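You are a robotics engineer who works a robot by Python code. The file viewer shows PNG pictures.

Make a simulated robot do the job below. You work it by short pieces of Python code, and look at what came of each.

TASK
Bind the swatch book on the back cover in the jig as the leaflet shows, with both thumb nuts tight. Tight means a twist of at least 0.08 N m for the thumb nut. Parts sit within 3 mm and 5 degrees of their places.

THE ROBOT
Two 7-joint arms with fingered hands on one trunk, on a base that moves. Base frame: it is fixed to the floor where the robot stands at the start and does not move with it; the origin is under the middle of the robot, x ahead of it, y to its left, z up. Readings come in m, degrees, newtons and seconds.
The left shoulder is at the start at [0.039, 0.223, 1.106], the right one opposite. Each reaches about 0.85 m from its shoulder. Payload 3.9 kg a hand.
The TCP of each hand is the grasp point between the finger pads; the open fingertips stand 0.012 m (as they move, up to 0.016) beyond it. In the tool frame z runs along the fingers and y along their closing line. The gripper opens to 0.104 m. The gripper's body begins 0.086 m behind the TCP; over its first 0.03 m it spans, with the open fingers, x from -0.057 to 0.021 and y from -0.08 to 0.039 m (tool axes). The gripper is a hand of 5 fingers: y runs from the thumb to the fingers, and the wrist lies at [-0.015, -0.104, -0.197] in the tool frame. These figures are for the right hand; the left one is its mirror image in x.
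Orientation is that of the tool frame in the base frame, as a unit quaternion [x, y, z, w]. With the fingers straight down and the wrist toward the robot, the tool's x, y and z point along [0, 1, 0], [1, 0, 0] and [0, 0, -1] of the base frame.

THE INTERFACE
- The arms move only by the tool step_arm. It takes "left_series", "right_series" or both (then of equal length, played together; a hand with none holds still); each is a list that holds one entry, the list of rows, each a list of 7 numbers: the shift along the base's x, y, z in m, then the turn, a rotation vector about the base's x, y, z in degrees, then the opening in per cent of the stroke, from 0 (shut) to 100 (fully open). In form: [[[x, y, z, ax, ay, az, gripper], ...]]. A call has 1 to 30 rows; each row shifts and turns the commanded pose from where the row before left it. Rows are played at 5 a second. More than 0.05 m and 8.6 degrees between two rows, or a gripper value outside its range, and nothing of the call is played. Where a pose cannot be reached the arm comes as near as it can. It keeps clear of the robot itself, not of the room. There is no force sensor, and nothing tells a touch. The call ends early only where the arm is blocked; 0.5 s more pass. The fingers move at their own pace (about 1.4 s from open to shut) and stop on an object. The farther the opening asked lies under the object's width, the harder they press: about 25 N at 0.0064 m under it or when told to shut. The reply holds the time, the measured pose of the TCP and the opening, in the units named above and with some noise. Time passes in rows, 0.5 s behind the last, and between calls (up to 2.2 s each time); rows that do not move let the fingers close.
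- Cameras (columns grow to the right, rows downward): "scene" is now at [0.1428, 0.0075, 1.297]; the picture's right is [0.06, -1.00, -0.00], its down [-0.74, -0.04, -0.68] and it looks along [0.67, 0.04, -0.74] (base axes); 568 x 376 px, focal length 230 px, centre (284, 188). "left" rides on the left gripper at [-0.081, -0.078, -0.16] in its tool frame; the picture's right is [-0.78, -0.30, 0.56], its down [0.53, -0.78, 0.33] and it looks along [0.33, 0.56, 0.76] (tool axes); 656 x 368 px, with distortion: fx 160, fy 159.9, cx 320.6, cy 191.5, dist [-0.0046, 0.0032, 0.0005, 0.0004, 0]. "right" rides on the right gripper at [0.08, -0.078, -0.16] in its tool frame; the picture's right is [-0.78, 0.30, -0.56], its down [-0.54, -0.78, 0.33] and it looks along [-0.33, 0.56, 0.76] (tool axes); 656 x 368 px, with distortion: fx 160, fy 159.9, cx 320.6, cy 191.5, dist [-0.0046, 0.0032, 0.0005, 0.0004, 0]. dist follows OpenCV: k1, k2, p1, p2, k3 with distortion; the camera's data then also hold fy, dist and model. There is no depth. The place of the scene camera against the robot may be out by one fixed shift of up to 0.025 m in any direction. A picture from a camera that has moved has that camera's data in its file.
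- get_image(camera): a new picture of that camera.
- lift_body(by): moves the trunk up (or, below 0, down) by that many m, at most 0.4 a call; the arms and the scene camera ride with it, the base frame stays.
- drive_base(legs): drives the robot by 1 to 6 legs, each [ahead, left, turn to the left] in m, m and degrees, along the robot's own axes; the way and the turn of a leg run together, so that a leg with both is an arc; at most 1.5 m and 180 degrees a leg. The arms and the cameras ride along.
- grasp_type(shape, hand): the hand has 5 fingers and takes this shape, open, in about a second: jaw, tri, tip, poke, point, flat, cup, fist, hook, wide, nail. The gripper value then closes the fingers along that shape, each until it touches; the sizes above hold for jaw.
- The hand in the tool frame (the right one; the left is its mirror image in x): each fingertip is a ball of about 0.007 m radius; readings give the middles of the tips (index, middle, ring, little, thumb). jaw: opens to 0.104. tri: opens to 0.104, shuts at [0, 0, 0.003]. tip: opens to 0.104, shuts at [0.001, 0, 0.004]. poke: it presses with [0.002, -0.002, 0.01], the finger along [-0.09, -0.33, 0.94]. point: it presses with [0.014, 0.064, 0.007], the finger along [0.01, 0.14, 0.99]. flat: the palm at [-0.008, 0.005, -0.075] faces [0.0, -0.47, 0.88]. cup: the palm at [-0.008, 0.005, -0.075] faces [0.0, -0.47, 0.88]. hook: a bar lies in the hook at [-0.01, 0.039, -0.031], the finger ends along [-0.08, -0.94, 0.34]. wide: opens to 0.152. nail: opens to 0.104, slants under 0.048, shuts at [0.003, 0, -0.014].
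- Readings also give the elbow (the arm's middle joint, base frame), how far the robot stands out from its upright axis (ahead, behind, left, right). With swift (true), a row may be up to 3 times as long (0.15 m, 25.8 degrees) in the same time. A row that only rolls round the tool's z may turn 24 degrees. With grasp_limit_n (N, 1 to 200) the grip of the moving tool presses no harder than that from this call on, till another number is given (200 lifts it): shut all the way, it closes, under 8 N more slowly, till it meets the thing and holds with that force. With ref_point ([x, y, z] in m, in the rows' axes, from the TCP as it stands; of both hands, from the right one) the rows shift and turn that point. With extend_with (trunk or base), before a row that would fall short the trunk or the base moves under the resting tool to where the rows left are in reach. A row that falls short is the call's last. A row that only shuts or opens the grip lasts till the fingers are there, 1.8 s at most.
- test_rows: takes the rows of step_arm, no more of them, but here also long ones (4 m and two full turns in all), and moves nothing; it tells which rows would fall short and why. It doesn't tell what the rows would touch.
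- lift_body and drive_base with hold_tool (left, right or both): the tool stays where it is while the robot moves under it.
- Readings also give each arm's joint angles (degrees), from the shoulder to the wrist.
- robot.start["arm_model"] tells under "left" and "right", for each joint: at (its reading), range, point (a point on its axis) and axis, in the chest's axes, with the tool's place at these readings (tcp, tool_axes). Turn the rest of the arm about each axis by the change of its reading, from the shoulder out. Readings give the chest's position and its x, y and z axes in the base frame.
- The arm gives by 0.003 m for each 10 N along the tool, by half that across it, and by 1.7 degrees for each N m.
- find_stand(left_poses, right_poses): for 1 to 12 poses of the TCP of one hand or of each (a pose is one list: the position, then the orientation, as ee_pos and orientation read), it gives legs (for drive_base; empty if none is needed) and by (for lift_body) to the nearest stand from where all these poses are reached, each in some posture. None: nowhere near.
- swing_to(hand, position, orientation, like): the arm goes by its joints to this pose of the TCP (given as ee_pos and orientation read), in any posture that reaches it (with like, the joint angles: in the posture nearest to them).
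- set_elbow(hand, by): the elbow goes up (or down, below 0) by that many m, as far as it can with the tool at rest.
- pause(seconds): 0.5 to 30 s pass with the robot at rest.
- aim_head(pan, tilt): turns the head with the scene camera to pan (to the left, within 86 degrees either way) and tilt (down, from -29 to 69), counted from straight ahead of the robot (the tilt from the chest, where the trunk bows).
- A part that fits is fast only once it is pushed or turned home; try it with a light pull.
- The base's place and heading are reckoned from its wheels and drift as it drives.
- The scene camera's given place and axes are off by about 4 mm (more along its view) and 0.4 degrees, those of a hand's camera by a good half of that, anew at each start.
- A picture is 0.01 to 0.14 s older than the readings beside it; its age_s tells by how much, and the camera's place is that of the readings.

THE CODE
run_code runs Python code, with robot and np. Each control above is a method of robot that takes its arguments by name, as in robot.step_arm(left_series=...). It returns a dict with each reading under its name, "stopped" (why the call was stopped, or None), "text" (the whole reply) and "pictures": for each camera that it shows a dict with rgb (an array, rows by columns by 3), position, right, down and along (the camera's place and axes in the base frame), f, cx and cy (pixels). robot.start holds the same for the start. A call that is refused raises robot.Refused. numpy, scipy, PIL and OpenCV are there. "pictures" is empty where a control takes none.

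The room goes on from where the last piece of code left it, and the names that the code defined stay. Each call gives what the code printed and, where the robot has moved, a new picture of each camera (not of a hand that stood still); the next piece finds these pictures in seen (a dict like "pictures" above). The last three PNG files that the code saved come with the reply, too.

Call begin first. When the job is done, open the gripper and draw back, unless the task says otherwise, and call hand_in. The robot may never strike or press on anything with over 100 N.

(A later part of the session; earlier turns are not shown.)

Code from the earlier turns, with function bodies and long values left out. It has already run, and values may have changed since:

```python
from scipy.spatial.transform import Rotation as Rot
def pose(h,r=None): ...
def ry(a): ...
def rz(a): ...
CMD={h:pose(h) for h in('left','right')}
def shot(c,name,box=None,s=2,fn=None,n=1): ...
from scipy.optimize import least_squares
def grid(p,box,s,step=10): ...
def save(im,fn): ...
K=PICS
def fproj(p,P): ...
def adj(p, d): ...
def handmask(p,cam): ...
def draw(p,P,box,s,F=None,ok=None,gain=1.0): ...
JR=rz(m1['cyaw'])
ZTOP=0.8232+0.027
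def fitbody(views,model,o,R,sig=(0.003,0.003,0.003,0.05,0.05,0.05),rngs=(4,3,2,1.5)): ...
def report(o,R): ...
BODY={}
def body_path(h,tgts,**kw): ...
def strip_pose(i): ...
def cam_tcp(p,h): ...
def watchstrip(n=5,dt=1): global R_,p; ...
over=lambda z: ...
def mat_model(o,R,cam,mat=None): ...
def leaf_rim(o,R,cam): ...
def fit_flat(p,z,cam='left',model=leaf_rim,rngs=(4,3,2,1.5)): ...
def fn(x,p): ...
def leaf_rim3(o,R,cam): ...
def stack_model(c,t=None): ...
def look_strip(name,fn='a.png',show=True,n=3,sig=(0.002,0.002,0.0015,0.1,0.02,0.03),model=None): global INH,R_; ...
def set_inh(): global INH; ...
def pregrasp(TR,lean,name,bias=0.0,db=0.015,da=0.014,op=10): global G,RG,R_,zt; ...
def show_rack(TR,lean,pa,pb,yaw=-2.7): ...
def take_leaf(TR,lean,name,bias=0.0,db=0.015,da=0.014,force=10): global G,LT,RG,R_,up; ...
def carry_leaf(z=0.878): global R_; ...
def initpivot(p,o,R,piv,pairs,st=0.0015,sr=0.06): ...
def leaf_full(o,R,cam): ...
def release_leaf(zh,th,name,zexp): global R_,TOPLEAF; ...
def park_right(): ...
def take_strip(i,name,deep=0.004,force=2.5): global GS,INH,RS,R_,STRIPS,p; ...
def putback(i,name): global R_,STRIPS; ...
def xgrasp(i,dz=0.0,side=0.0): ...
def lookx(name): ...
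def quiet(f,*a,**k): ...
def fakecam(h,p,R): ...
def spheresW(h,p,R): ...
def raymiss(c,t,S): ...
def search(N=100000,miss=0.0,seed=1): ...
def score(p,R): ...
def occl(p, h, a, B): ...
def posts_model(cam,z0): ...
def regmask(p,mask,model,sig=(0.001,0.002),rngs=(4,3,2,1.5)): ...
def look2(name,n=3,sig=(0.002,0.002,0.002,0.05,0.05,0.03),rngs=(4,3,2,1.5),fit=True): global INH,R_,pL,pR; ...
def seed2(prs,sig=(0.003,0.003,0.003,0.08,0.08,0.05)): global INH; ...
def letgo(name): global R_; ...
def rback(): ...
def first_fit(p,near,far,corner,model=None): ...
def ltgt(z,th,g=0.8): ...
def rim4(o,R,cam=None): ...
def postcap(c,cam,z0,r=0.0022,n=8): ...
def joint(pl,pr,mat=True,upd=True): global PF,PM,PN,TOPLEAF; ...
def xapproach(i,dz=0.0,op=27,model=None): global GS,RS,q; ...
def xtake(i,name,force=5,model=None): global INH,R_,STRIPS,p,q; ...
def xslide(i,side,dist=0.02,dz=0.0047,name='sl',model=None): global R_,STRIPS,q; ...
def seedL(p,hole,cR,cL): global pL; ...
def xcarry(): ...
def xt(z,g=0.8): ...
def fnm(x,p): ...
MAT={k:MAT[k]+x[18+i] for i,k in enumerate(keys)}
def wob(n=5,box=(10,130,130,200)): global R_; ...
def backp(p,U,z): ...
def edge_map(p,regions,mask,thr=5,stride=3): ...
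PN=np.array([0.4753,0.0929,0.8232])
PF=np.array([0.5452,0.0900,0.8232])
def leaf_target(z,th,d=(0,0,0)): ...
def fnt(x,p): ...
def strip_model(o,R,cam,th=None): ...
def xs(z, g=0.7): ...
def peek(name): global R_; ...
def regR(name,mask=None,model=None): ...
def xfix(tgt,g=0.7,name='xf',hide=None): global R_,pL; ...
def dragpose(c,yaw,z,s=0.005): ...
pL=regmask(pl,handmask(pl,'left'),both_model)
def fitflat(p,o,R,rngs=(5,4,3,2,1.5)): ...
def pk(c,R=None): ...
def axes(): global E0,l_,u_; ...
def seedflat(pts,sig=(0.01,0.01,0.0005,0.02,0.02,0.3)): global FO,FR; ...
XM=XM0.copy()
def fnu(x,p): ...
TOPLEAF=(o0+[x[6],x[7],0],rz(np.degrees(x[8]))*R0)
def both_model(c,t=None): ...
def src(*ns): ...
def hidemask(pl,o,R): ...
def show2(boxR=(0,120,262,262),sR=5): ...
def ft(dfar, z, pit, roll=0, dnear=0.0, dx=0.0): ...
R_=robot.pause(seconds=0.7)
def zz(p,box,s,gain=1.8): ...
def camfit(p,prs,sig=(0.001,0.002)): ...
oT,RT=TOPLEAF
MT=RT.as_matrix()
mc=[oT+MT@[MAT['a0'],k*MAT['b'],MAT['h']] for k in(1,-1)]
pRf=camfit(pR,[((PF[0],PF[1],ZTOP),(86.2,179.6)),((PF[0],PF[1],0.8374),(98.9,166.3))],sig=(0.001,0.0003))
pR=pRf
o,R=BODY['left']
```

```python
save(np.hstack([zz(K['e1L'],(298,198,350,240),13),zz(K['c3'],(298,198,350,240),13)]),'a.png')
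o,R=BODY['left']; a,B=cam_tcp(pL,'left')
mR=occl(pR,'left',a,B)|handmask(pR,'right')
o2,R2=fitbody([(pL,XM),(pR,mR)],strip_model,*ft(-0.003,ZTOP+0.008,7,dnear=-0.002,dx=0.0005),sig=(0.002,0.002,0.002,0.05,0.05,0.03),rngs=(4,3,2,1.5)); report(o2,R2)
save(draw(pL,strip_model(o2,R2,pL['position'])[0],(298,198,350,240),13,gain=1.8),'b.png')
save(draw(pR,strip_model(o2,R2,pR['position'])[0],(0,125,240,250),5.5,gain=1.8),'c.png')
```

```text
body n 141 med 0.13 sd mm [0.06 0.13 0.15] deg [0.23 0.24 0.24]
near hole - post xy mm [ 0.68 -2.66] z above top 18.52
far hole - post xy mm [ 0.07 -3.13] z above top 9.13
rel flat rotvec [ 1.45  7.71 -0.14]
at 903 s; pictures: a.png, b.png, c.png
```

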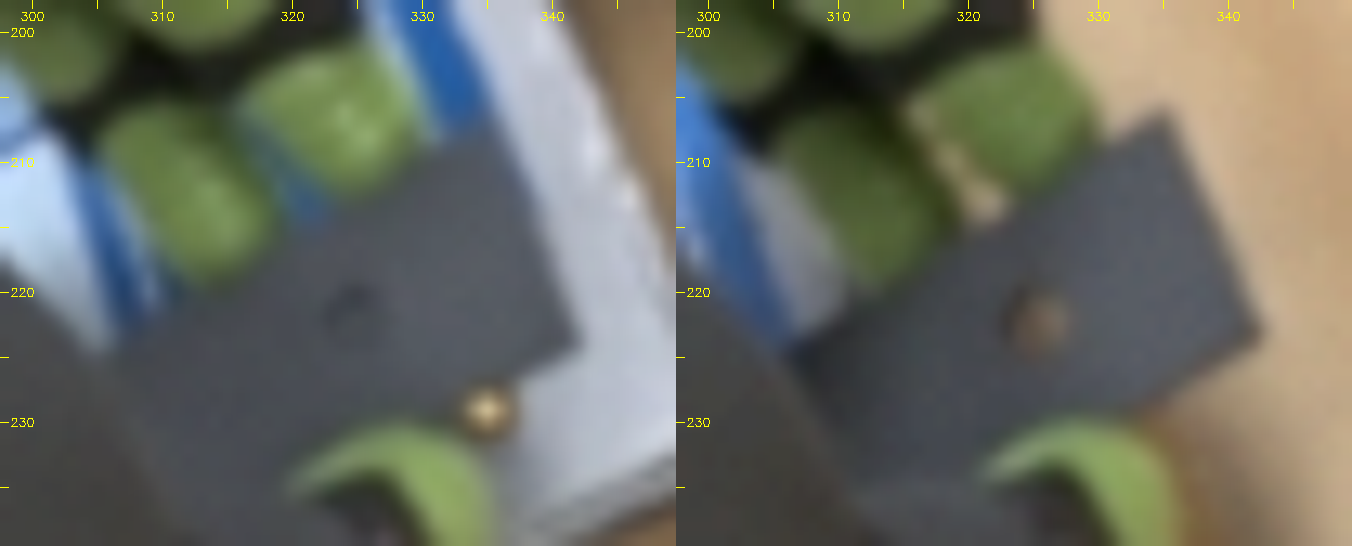

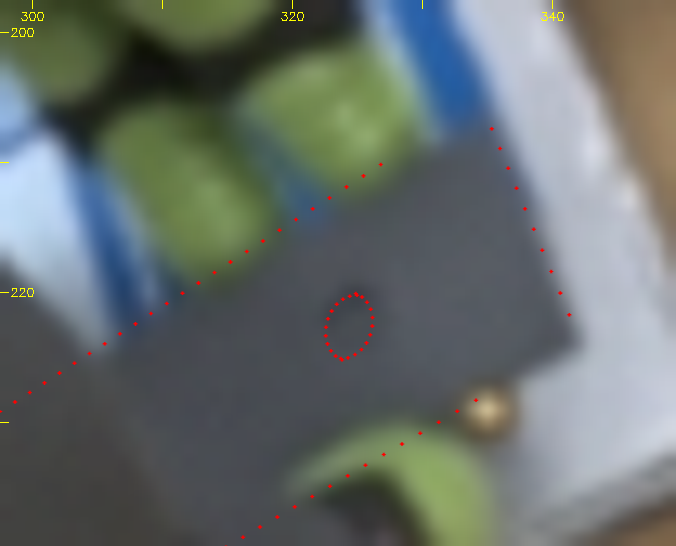

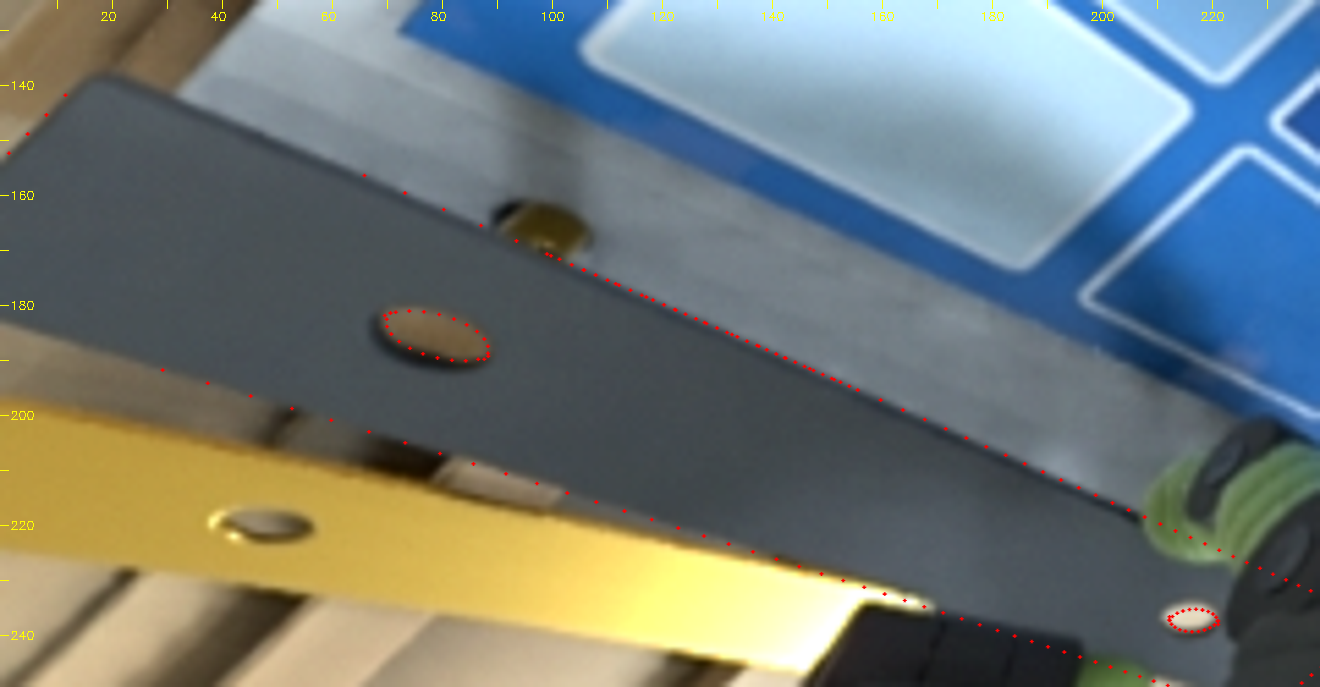

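```python
BODY['left']=(o2+[0,0.0005,-0.0005],R2)
def mv(d,step=0.001,**kw):
    o,R=BODY['left']; body_path('left',[(o+np.array(d)/1000,R)],step=step,quiet=True,**kw)
def pk2(name,wait=0.8,boxR=(55,145,125,200),boxL=(305,200,350,242)):
    global R_
    R_=robot.pause(seconds=wait); shot('left',name+'L',n=3); shot('right',name+'R',n=3)
    print('op',R_['left_opening'],'err',((pose('left')[0]-CMD['left'][0])*1000).round(1)); report(*BODY['left'])
    a=zz(K[name+'R'],boxR,11); b=zz(K[name+'L'],boxL,14); h=max(a.shape[0],b.shape[0])
    a=np.pad(a,((0,h-a.shape[0]),(0,0),(0,0))); b=np.pad(b,((0,h-b.shape[0]),(0,0),(0,0)))
    save(np.hstack([a,b]),'a.png')
mv((-0.1,0,-4.5)); pk2('e2')
```

```text
op 0.0206 err [-0.1  1.  -2.4]
near hole - post xy mm [ 0.58 -2.16] z above top 13.52
far hole - post xy mm [-0.03 -2.63] z above top 4.13
rel flat rotvec [ 1.45  7.71 -0.14]
at 906 s; pictures: scene, left, a.png
```

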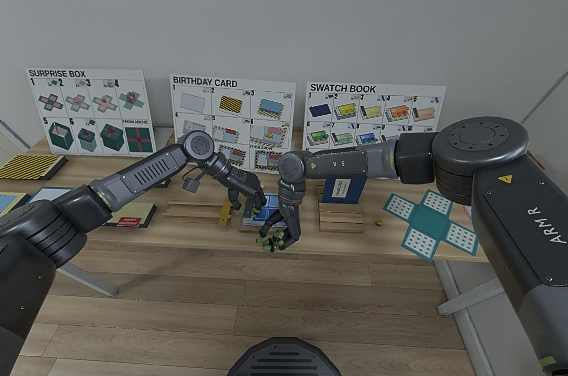

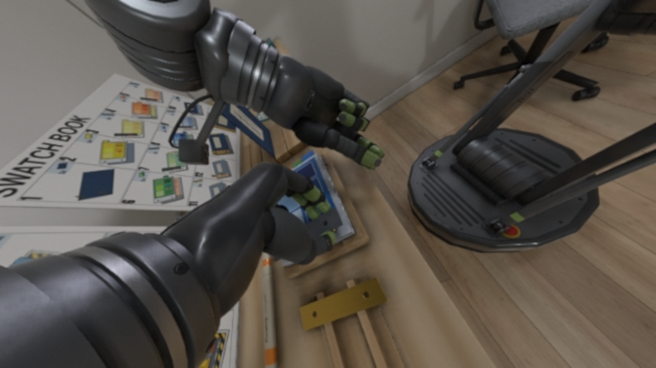

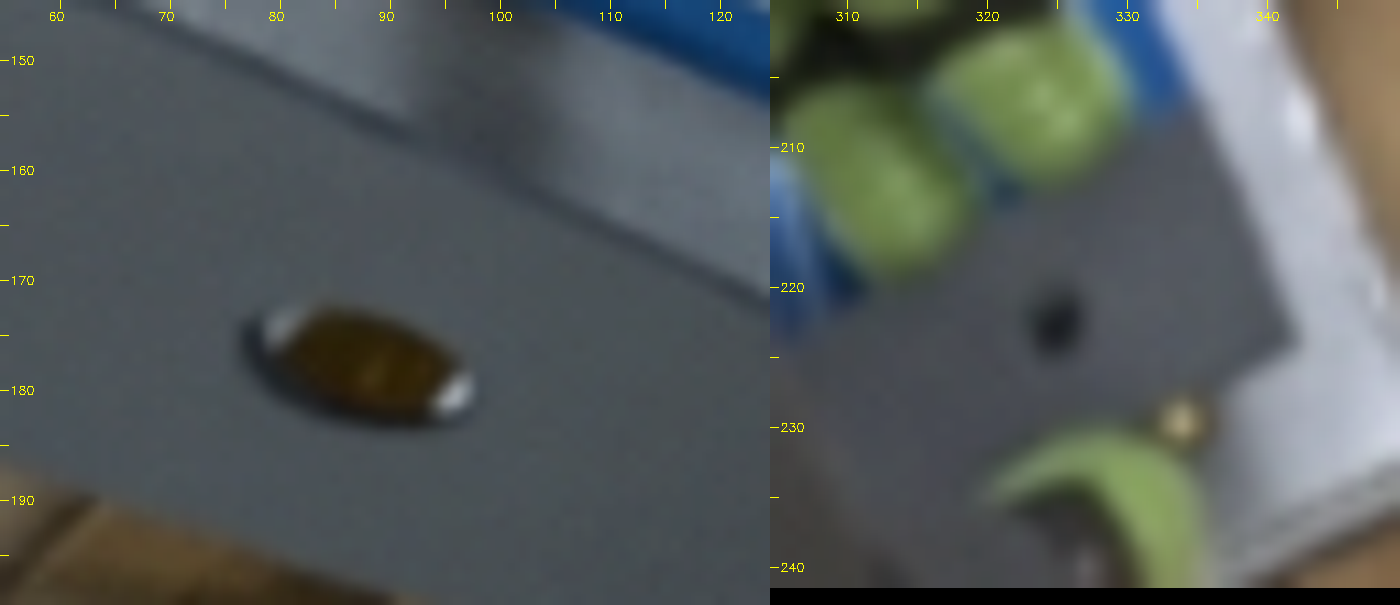

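```python
a,B=cam_tcp(pL,'left'); oo=o2+[0,0.0005,-0.0005]; INH=(B.inv().apply(oo-a),B.inv()*R2); print(INH[0])
pR1=pR
def lpose(name,show=True):
    global pL
    pl=K[name+'L']; a,B=cam_tcp(pl,'left'); o,R=a+B.apply(INH[0]),B*INH[1]
    pL=regmask(pl,hidemask(pl,o,R)|occl(pl,'right',*pose('right')),both_model); a,B=cam_tcp(pL,'left'); o,R=a+B.apply(INH[0]),B*INH[1]; report(o,R)
    print('pred far hole top px',fproj(pR1,[o+R.apply([0,0.035,0])]),'near post top in L',fproj(pL,[[PN[0],PN[1],ZTOP]]),'tips z',(a+B.apply(np.array(R_['left_fingertips'])))[[0,1,4],2])
    return o,R
lpose('e1'); lpose('e2');
h=np.array([PF[0],PF[1],ZTOP+0.003]); J=np.array([fproj(pR1,[h+d*0.001])[0]-fproj(pR1,[h])[0] for d in np.eye(3)]).T; print(J)
print(h-pR1['position'])
```

```text
[ 0.0328 -0.0028  0.0033]
cam [ 0.  -0.5  0.3 -0.2  1.2  4.3] n 72 med 0.25
near hole - post xy mm [ 0.7  -2.15] z above top 17.98
far hole - post xy mm [ 0.08 -2.62] z above top 8.58
rel flat rotvec [ 1.45  7.71 -0.15]
pred far hole top px [[ 78.1036 186.2548]] near post top in L [[331.6874 227.4435]] tips z [0.8668 0.8662 0.8673]
cam [-1.2  0.1  0.2 -1.4 -0.1  4.1] n 69 med 0.26
near hole - post xy mm [ 0.35 -4.  ] z above top 12.88
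far hole - post xy mm [-0.26 -4.47] z above top 3.55
rel flat rotvec [ 1.53  7.66 -0.15]
pred far hole top px [[ 87.3848 178.1436]] near post top in L [[330.3567 228.0176]] tips z [0.8617 0.861  0.8623]
[[-3.2867 -1.0366 -1.2004]
 [-0.9344  1.2466  1.1817]]
[ 0.0057  0.1033 -0.1056]
at 906 s; pictures: none, as the robot has not moved
```

```python
BODY['left']=lpose('e2')
mv((0.2,2.5,0)); pk2('e3'); BODY['left']=lpose('e3')
```

```text
cam [-1.2  0.1  0.2 -1.4 -0.1  4.1] n 69 med 0.26
near hole - post xy mm [ 0.35 -4.  ] z above top 12.88
far hole - post xy mm [-0.26 -4.47] z above top 3.55
rel flat rotvec [ 1.53  7.66 -0.15]
pred far hole top px [[ 87.3848 178.1436]] near post top in L [[330.3567 228.0176]] tips z [0.8617 0.861  0.8623]
op 0.0206 err [-0.5  2.9 -2.5]
near hole - post xy mm [ 0.55 -1.5 ] z above top 12.88
far hole - post xy mm [-0.06 -1.97] z above top 3.55
rel flat rotvec [ 1.53  7.66 -0.15]
cam [-0.6  0.1  0.3 -0.9  0.7  4.2] n 71 med 0.25
near hole - post xy mm [ 0.6  -1.13] z above top 13.47
far hole - post xy mm [-0.  -1.5] z above top 4.17
rel flat rotvec [ 1.45  7.63 -0.05]
pred far hole top px [[ 82.6804 182.3938]] near post top in L [[329.8514 226.0018]] tips z [0.8623 0.8617 0.8628]
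at 907 s; pictures: scene, a.png
```

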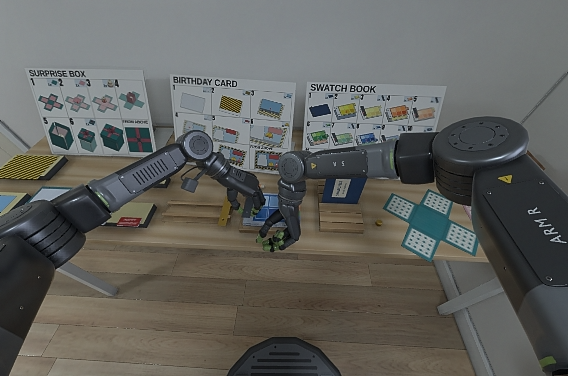

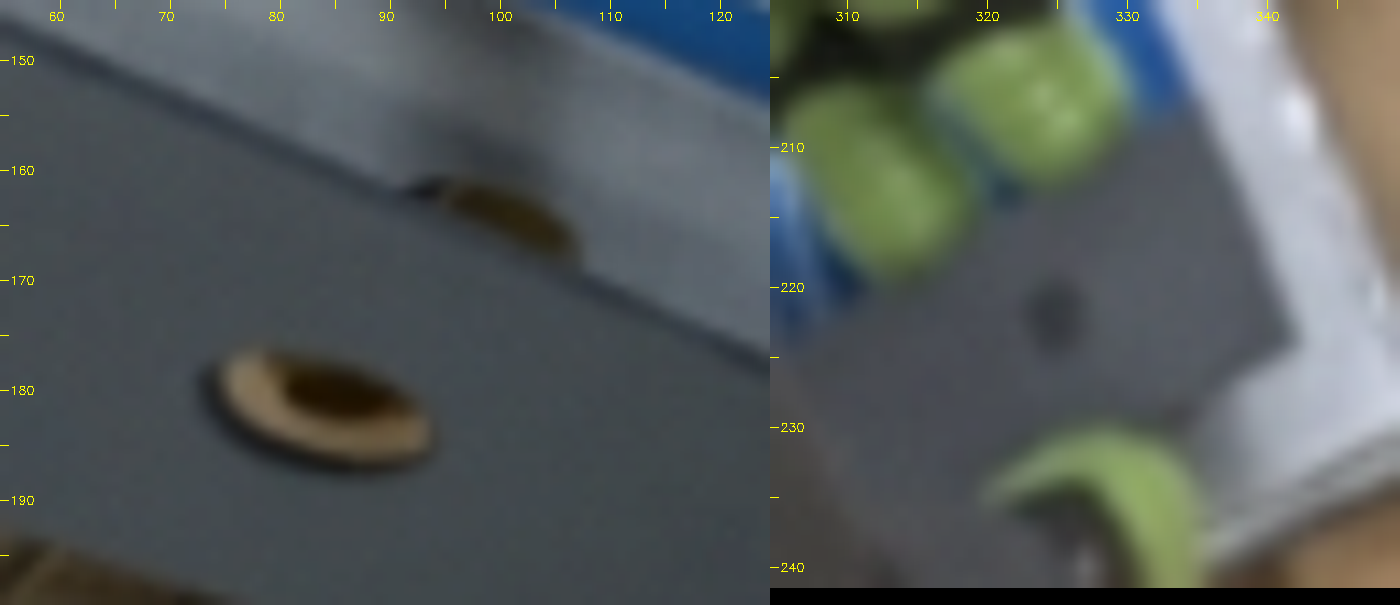

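```python
mv((0.0,1.7,-2.0)); pk2('e4'); BODY['left']=lpose('e4')
```

```text
op 0.0206 err [ 0.3  2.  -2.1]
near hole - post xy mm [0.6  0.57] z above top 11.47
far hole - post xy mm [-0.   0.2] z above top 2.17
rel flat rotvec [ 1.45  7.63 -0.05]
cam [-0.7  1.3  1.2 -0.9 -1.9 -4.9] n 75 med 0.21
near hole - post xy mm [3.23 0.89] z above top 10.02
far hole - post xy mm [2.64 1.01] z above top 0.56
rel flat rotvec [1.23 7.77 0.36]
pred far hole top px [[ 75.7616 178.8473]] near post top in L [[329.8581 222.9677]] tips z [0.8589 0.8583 0.8593]
at 909 s; pictures: scene, a.png
```

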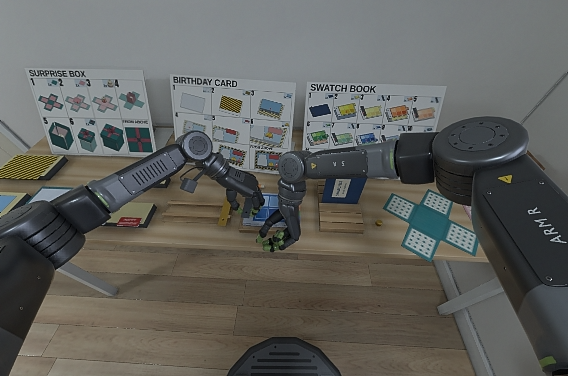

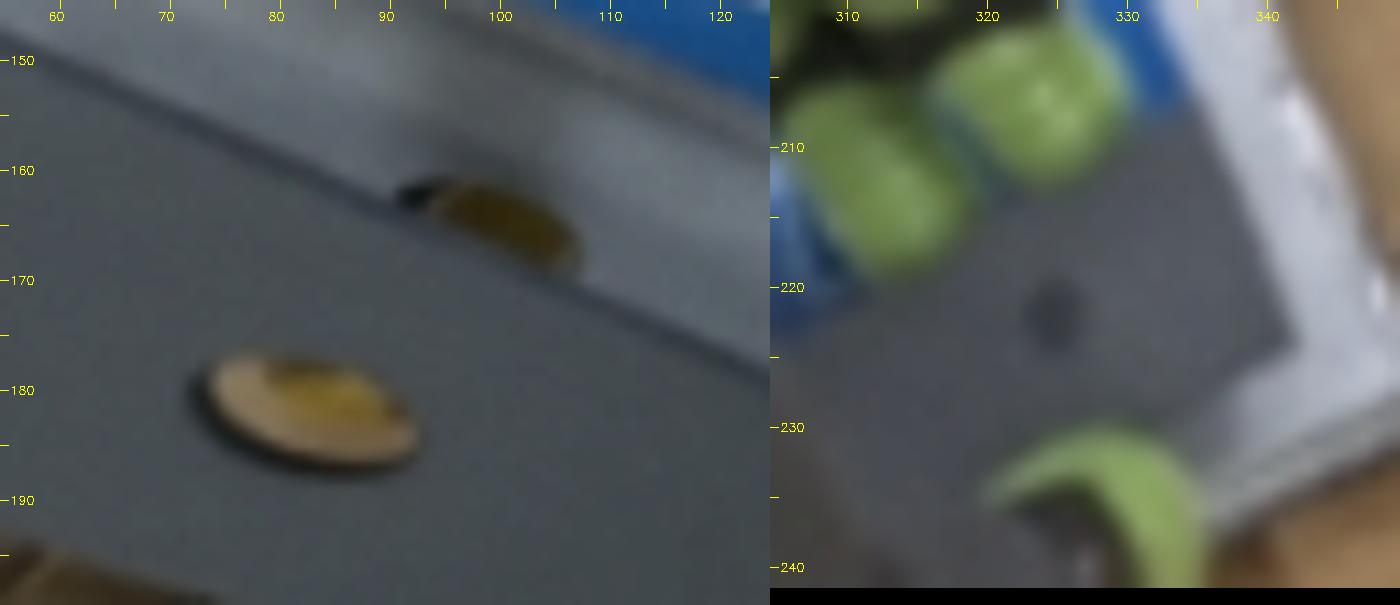

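```python
XL0=np.array([-0.6,0.0,0.3,-0.8,0.7,4.2])/1000
def lpose(name,show=True):
    global pL
    pl=dict(adj(K[name+'L'],XL0)); a,B=cam_tcp(pl,'left'); o,R=a+B.apply(INH[0]),B*INH[1]
    pL=regmask(pl,hidemask(pl,o,R)|occl(pl,'right',*pose('right')),both_model,sig=(0.001,0.001),rngs=(2,1.5,1.5)); a,B=cam_tcp(pL,'left'); o,R=a+B.apply(INH[0]),B*INH[1]; report(o,R)
    print('pred far hole top px',fproj(pR1,[o+R.apply([0,0.035,0])]),'near post top in L',fproj(pL,[[PN[0],PN[1],ZTOP]]),'tips z',(a+B.apply(np.array(R_['left_fingertips'])))[[0,1,4],2])
    return o,R
BODY['left']=lpose('e4')
mv((-0.1,0,-2.0)); pk2('e5'); BODY['left']=lpose('e5')
```

```text
cam [ 1.2 -0.3 -0.8 -0.3  0.5  0.7] n 74 med 0.28
near hole - post xy mm [0.83 1.1 ] z above top 11.28
far hole - post xy mm [0.23 0.64] z above top 2.03
rel flat rotvec [ 1.49  7.59 -0.13]
pred far hole top px [[ 82.2523 182.3388]] near post top in L [[328.5924 223.9546]] tips z [0.8601 0.8595 0.8606]
op 0.0206 err [ 1.1  2.5 -2.2]
near hole - post xy mm [0.73 1.1 ] z above top 9.28
far hole - post xy mm [0.13 0.64] z above top 0.03
rel flat rotvec [ 1.49  7.59 -0.13]
cam [ 0.7 -0.4 -0.9 -0.3  0.2  0.5] n 72 med 0.22
near hole - post xy mm [0.6  0.55] z above top 9.09
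far hole - post xy mm [0.   0.03] z above top -0.15
rel flat rotvec [ 1.5   7.58 -0.18]
pred far hole top px [[ 86.1264 179.3302]] near post top in L [[327.8454 224.0203]] tips z [0.8579 0.8573 0.8585]
at 911 s; pictures: scene, a.png
```

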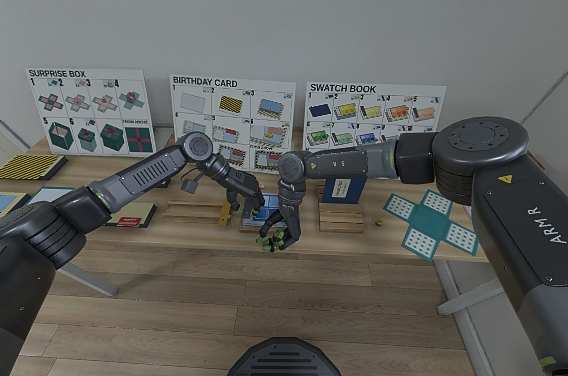

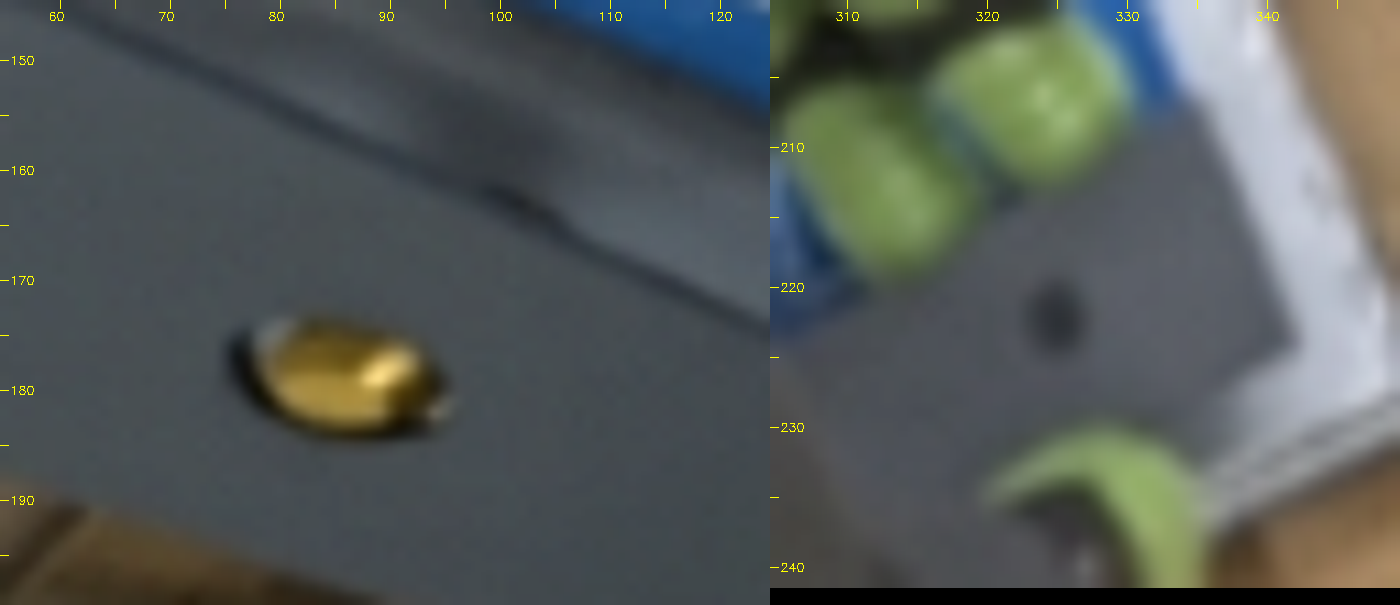

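```python
mv((0,0,-4.0)); pk2('e6'); BODY['left']=lpose('e6')
```

```text
op 0.0206 err [ 0.5  3.3 -2.4]
near hole - post xy mm [0.6  0.55] z above top 5.09
far hole - post xy mm [0.   0.03] z above top -4.15
rel flat rotvec [ 1.5   7.58 -0.18]
cam [-0.1 -0.   0.1 -0.3  0.4  1.4] n 76 med 0.23
near hole - post xy mm [0.47 0.91] z above top 5.99
far hole - post xy mm [-0.14  0.44] z above top -3.37
rel flat rotvec [ 1.53  7.68 -0.15]
pred far hole top px [[ 89.6764 176.4535]] near post top in L [[326.562  223.2456]] tips z [0.8548 0.8541 0.8554]
at 913 s; pictures: scene, left, a.png
```

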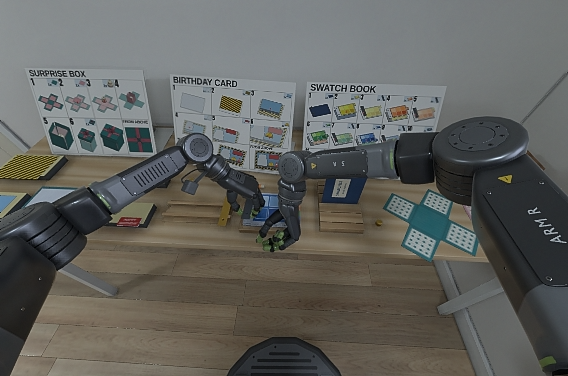

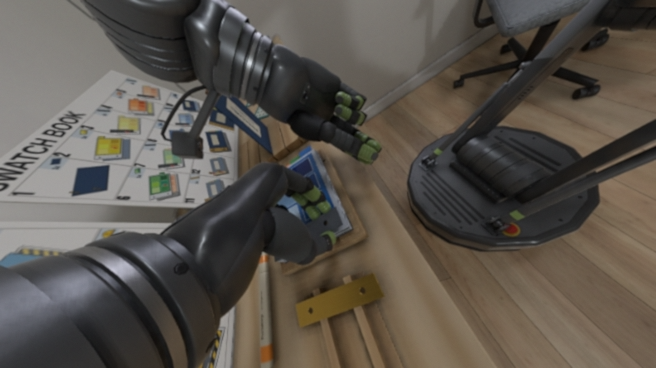

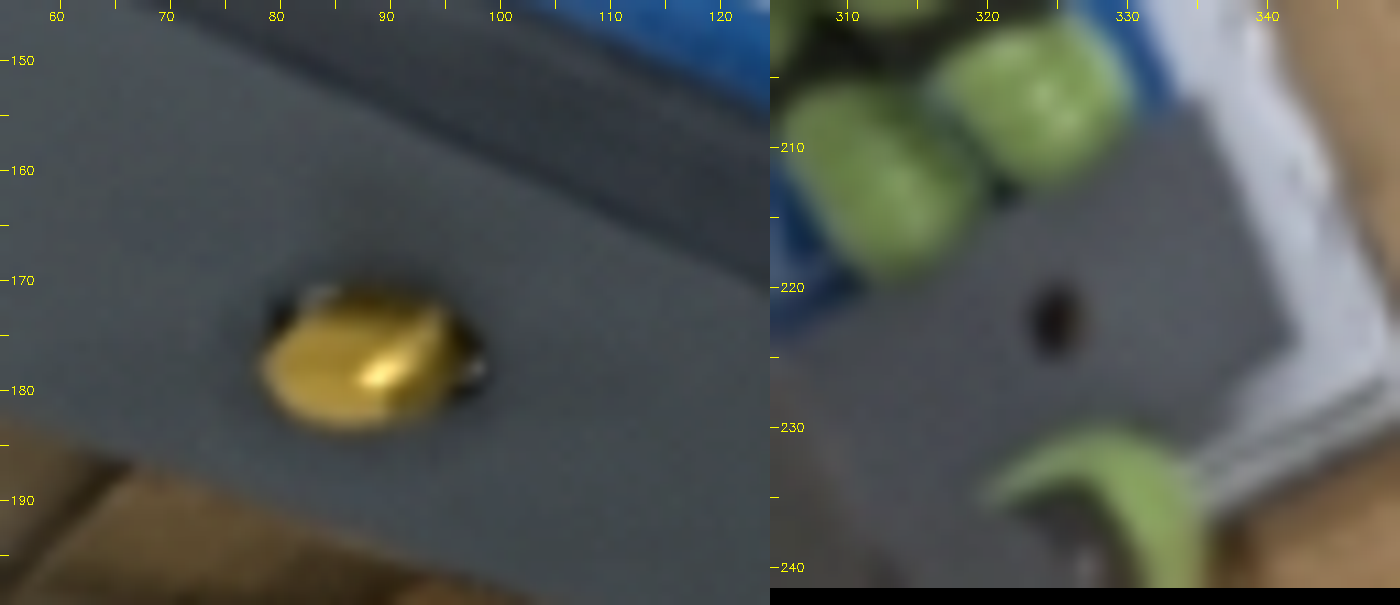

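```python
def mv2(dn,df,dy=0.0,droll=0.0,dx=0.0,step=0.001,dyf=0.0):
    # near hole down dn, far hole down df (mm); near hole dy to the left; roll leaf side up
    o,R=BODY['left']; hf=o+R.apply([0,0.035,0]); u=R.apply([0,1,0])
    dR=rz(-np.degrees((dy-dyf)/70))*JR*ry(-np.degrees((dn-df)/70))*JR.inv()*Rot.from_rotvec(-u*np.radians(droll))
    R2=dR*R; hf2=hf+np.array([dx,dyf,-df])/1000
    body_path('left',[(hf2-R2.apply([0,0.035,0]),R2)],step=step,ang=1.0,quiet=True)
mv2(3.0,1.5,dy=-0.2); pk2('e7'); BODY['left']=lpose('e7')
```

```text
op 0.0206 err [ 0.7  2.8 -3.9]
near hole - post xy mm [0.28 0.73] z above top 3.01
far hole - post xy mm [-0.14  0.44] z above top -4.87
rel flat rotvec [1.52 6.46 0.03]
cam [ 0.7 -0.8 -0.4 -0.3  0.5  1.2] n 79 med 0.28
near hole - post xy mm [0.82 0.77] z above top 2.03
far hole - post xy mm [0.4  0.24] z above top -5.7
rel flat rotvec [ 1.42  6.33 -0.16]
pred far hole top px [[ 90.7165 173.278 ]] near post top in L [[325.4417 222.4241]] tips z [0.8507 0.8505 0.8514]
at 914 s; pictures: scene, left, a.png
```

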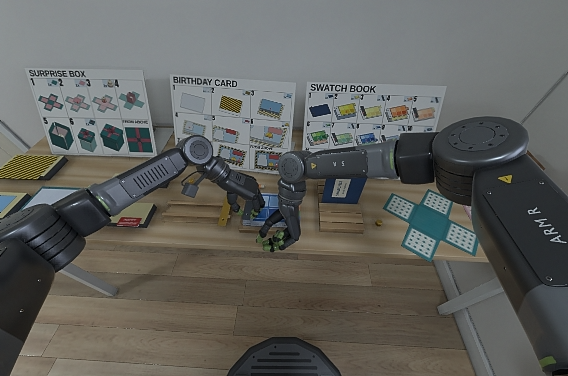

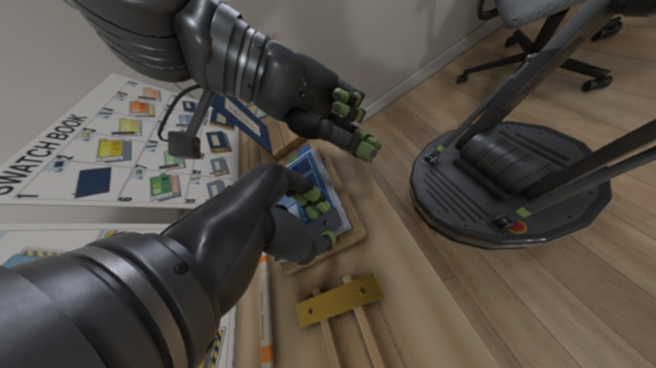

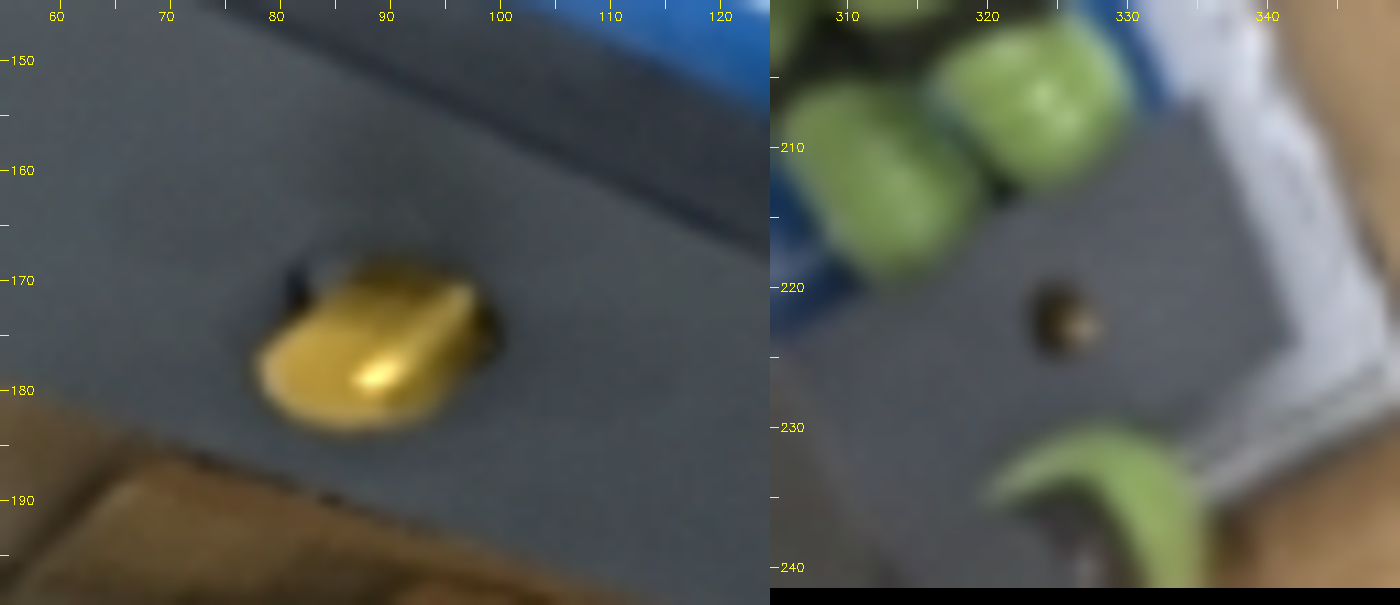

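```python
mv2(2.0,0.3,dy=-0.2,dx=-0.3); pk2('e8'); BODY['left']=lpose('e8')
save(np.hstack([zz(K['e7R'],(185,185,245,245),11),zz(K['e8R'],(185,185,245,245),11)]),'b.png')
```

```text
op 0.0207 err [ 1.   1.3 -2.6]
near hole - post xy mm [0.34 0.58] z above top 0.03
far hole - post xy mm [0.1  0.24] z above top -6.0
rel flat rotvec [1.41 4.94 0.02]
cam [ 0.4  0.5 -0.8 -0.8  0.   0.3] n 78 med 0.29
near hole - post xy mm [0.34 0.34] z above top 0.18
far hole - post xy mm [ 0.08 -0.18] z above top -6.12
rel flat rotvec [ 1.44  5.16 -0.14]
pred far hole top px [[ 92.5301 172.6646]] near post top in L [[324.5292 222.5812]] tips z [0.8493 0.8489 0.8496]
at 916 s; pictures: scene, a.png, b.png
```

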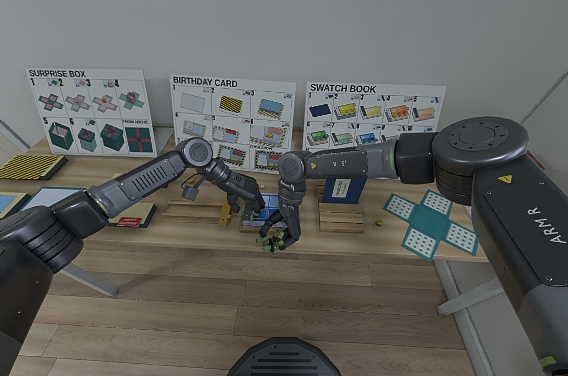

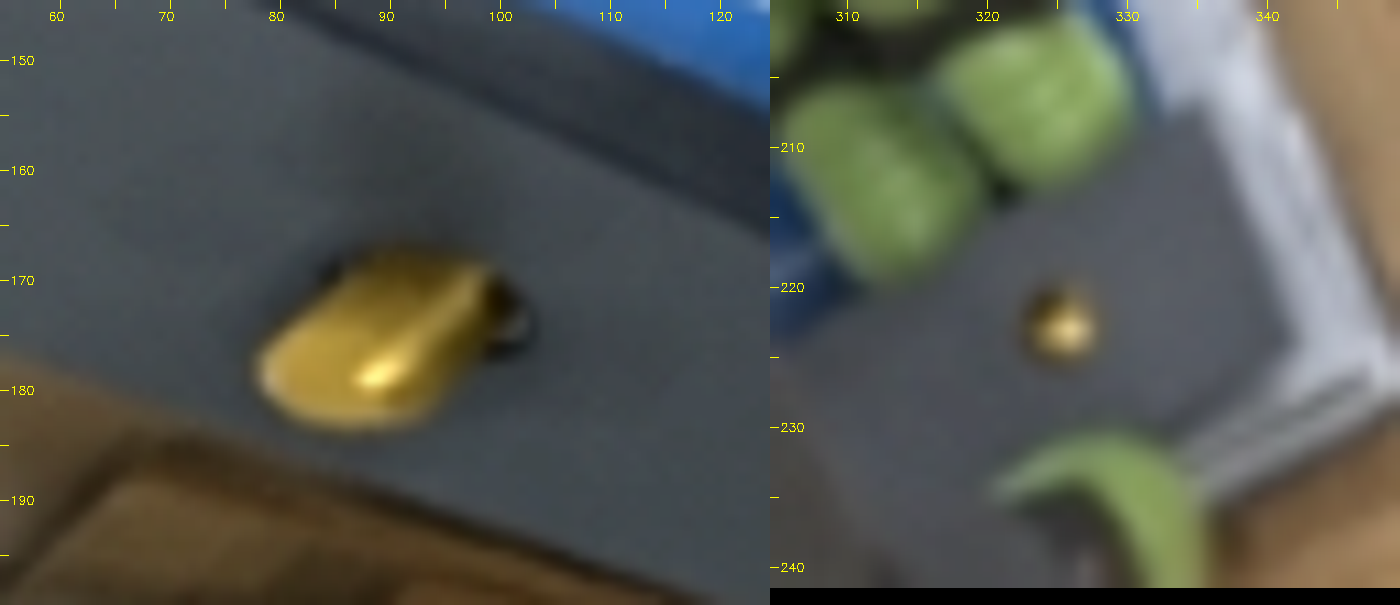

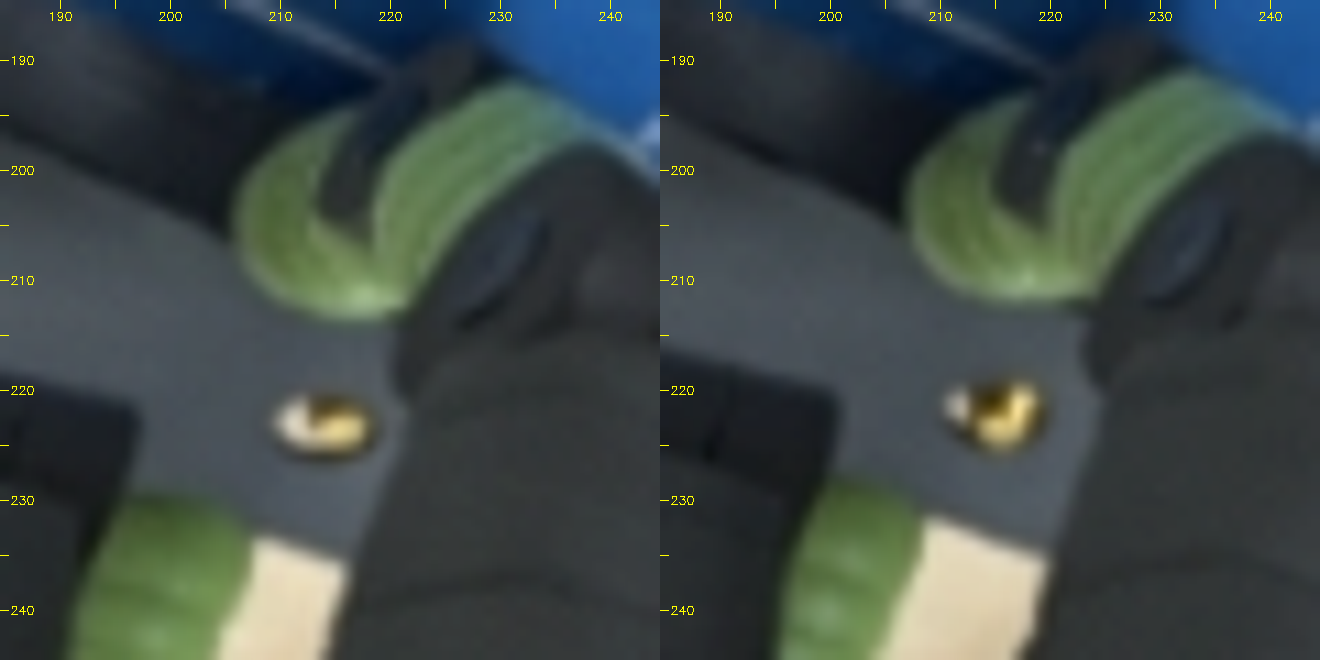

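```python
mv2(2.7,0.0,dy=0.0,droll=5.0,dx=0.0); pk2('e9'); BODY['left']=lpose('e9')
save(np.hstack([zz(K['e8R'],(185,185,245,245),11),zz(K['e9R'],(185,185,245,245),11)]),'b.png')
```

```text
op 0.0207 err [-0.7  1.4 -2.3]
near hole - post xy mm [0.15 0.35] z above top -2.52
far hole - post xy mm [ 0.08 -0.18] z above top -6.12
rel flat rotvec [-3.56  2.95  0.02]
cam [ 0.6 -0.3  0.1 -0.4  0.1 -0. ] n 78 med 0.28
near hole - post xy mm [-0.44  0.35] z above top -2.22
far hole - post xy mm [-0.49 -0.06] z above top -5.47
rel flat rotvec [-3.4   2.66  0.1 ]
pred far hole top px [[ 93.4164 173.9972]] near post top in L [[322.9324 222.382 ]] tips z [0.8488 0.8487 0.8459]
at 919 s; pictures: scene, left, a.png, b.png
```

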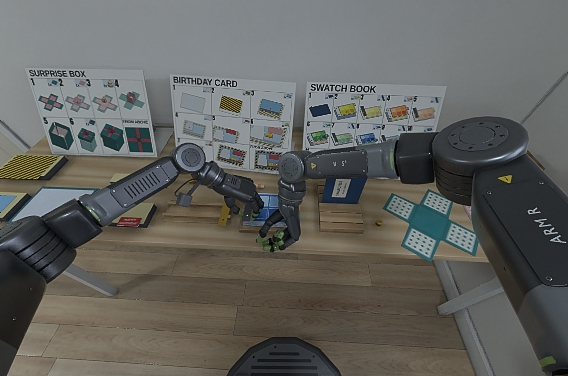

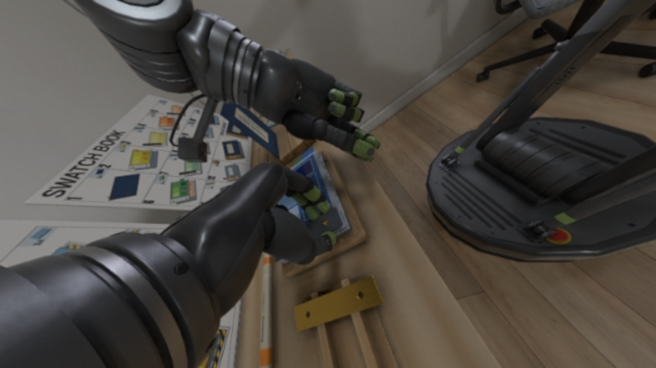

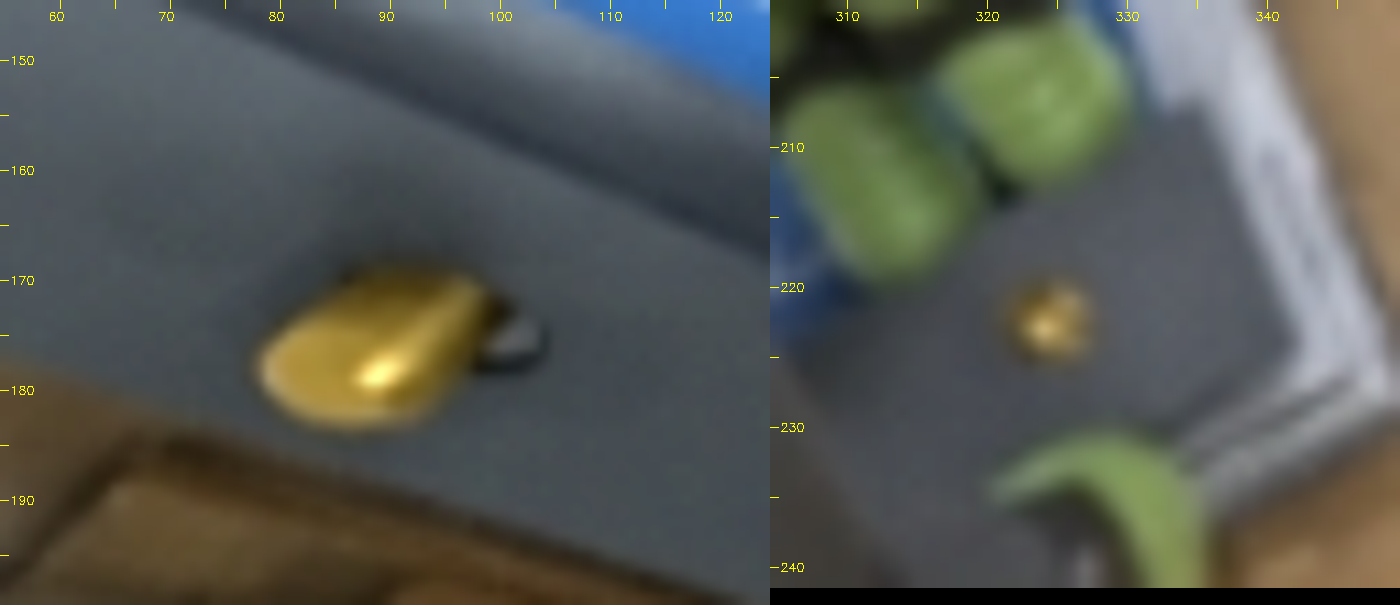

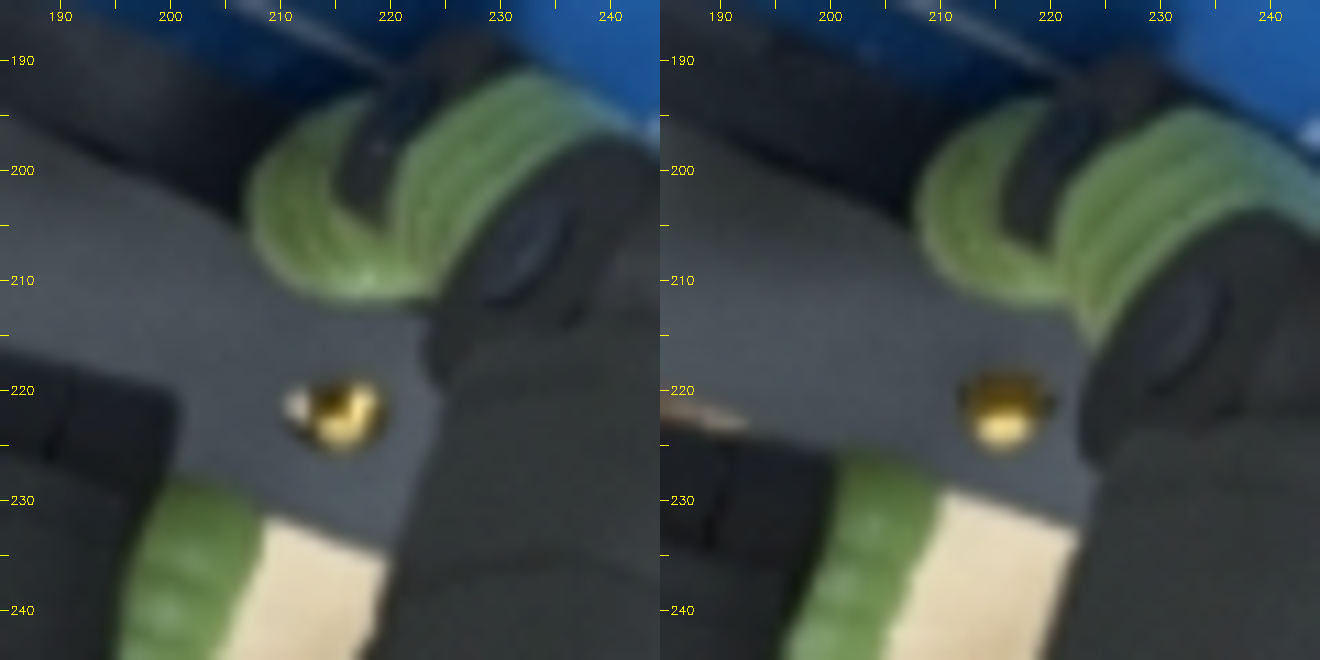

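```python
mv2(1.0,1.0,dx=0.3); R_=robot.pause(seconds=0.5)
letgo('s4')
```

```text
at 925 s; pictures: scene, left, b.png, a.png
```

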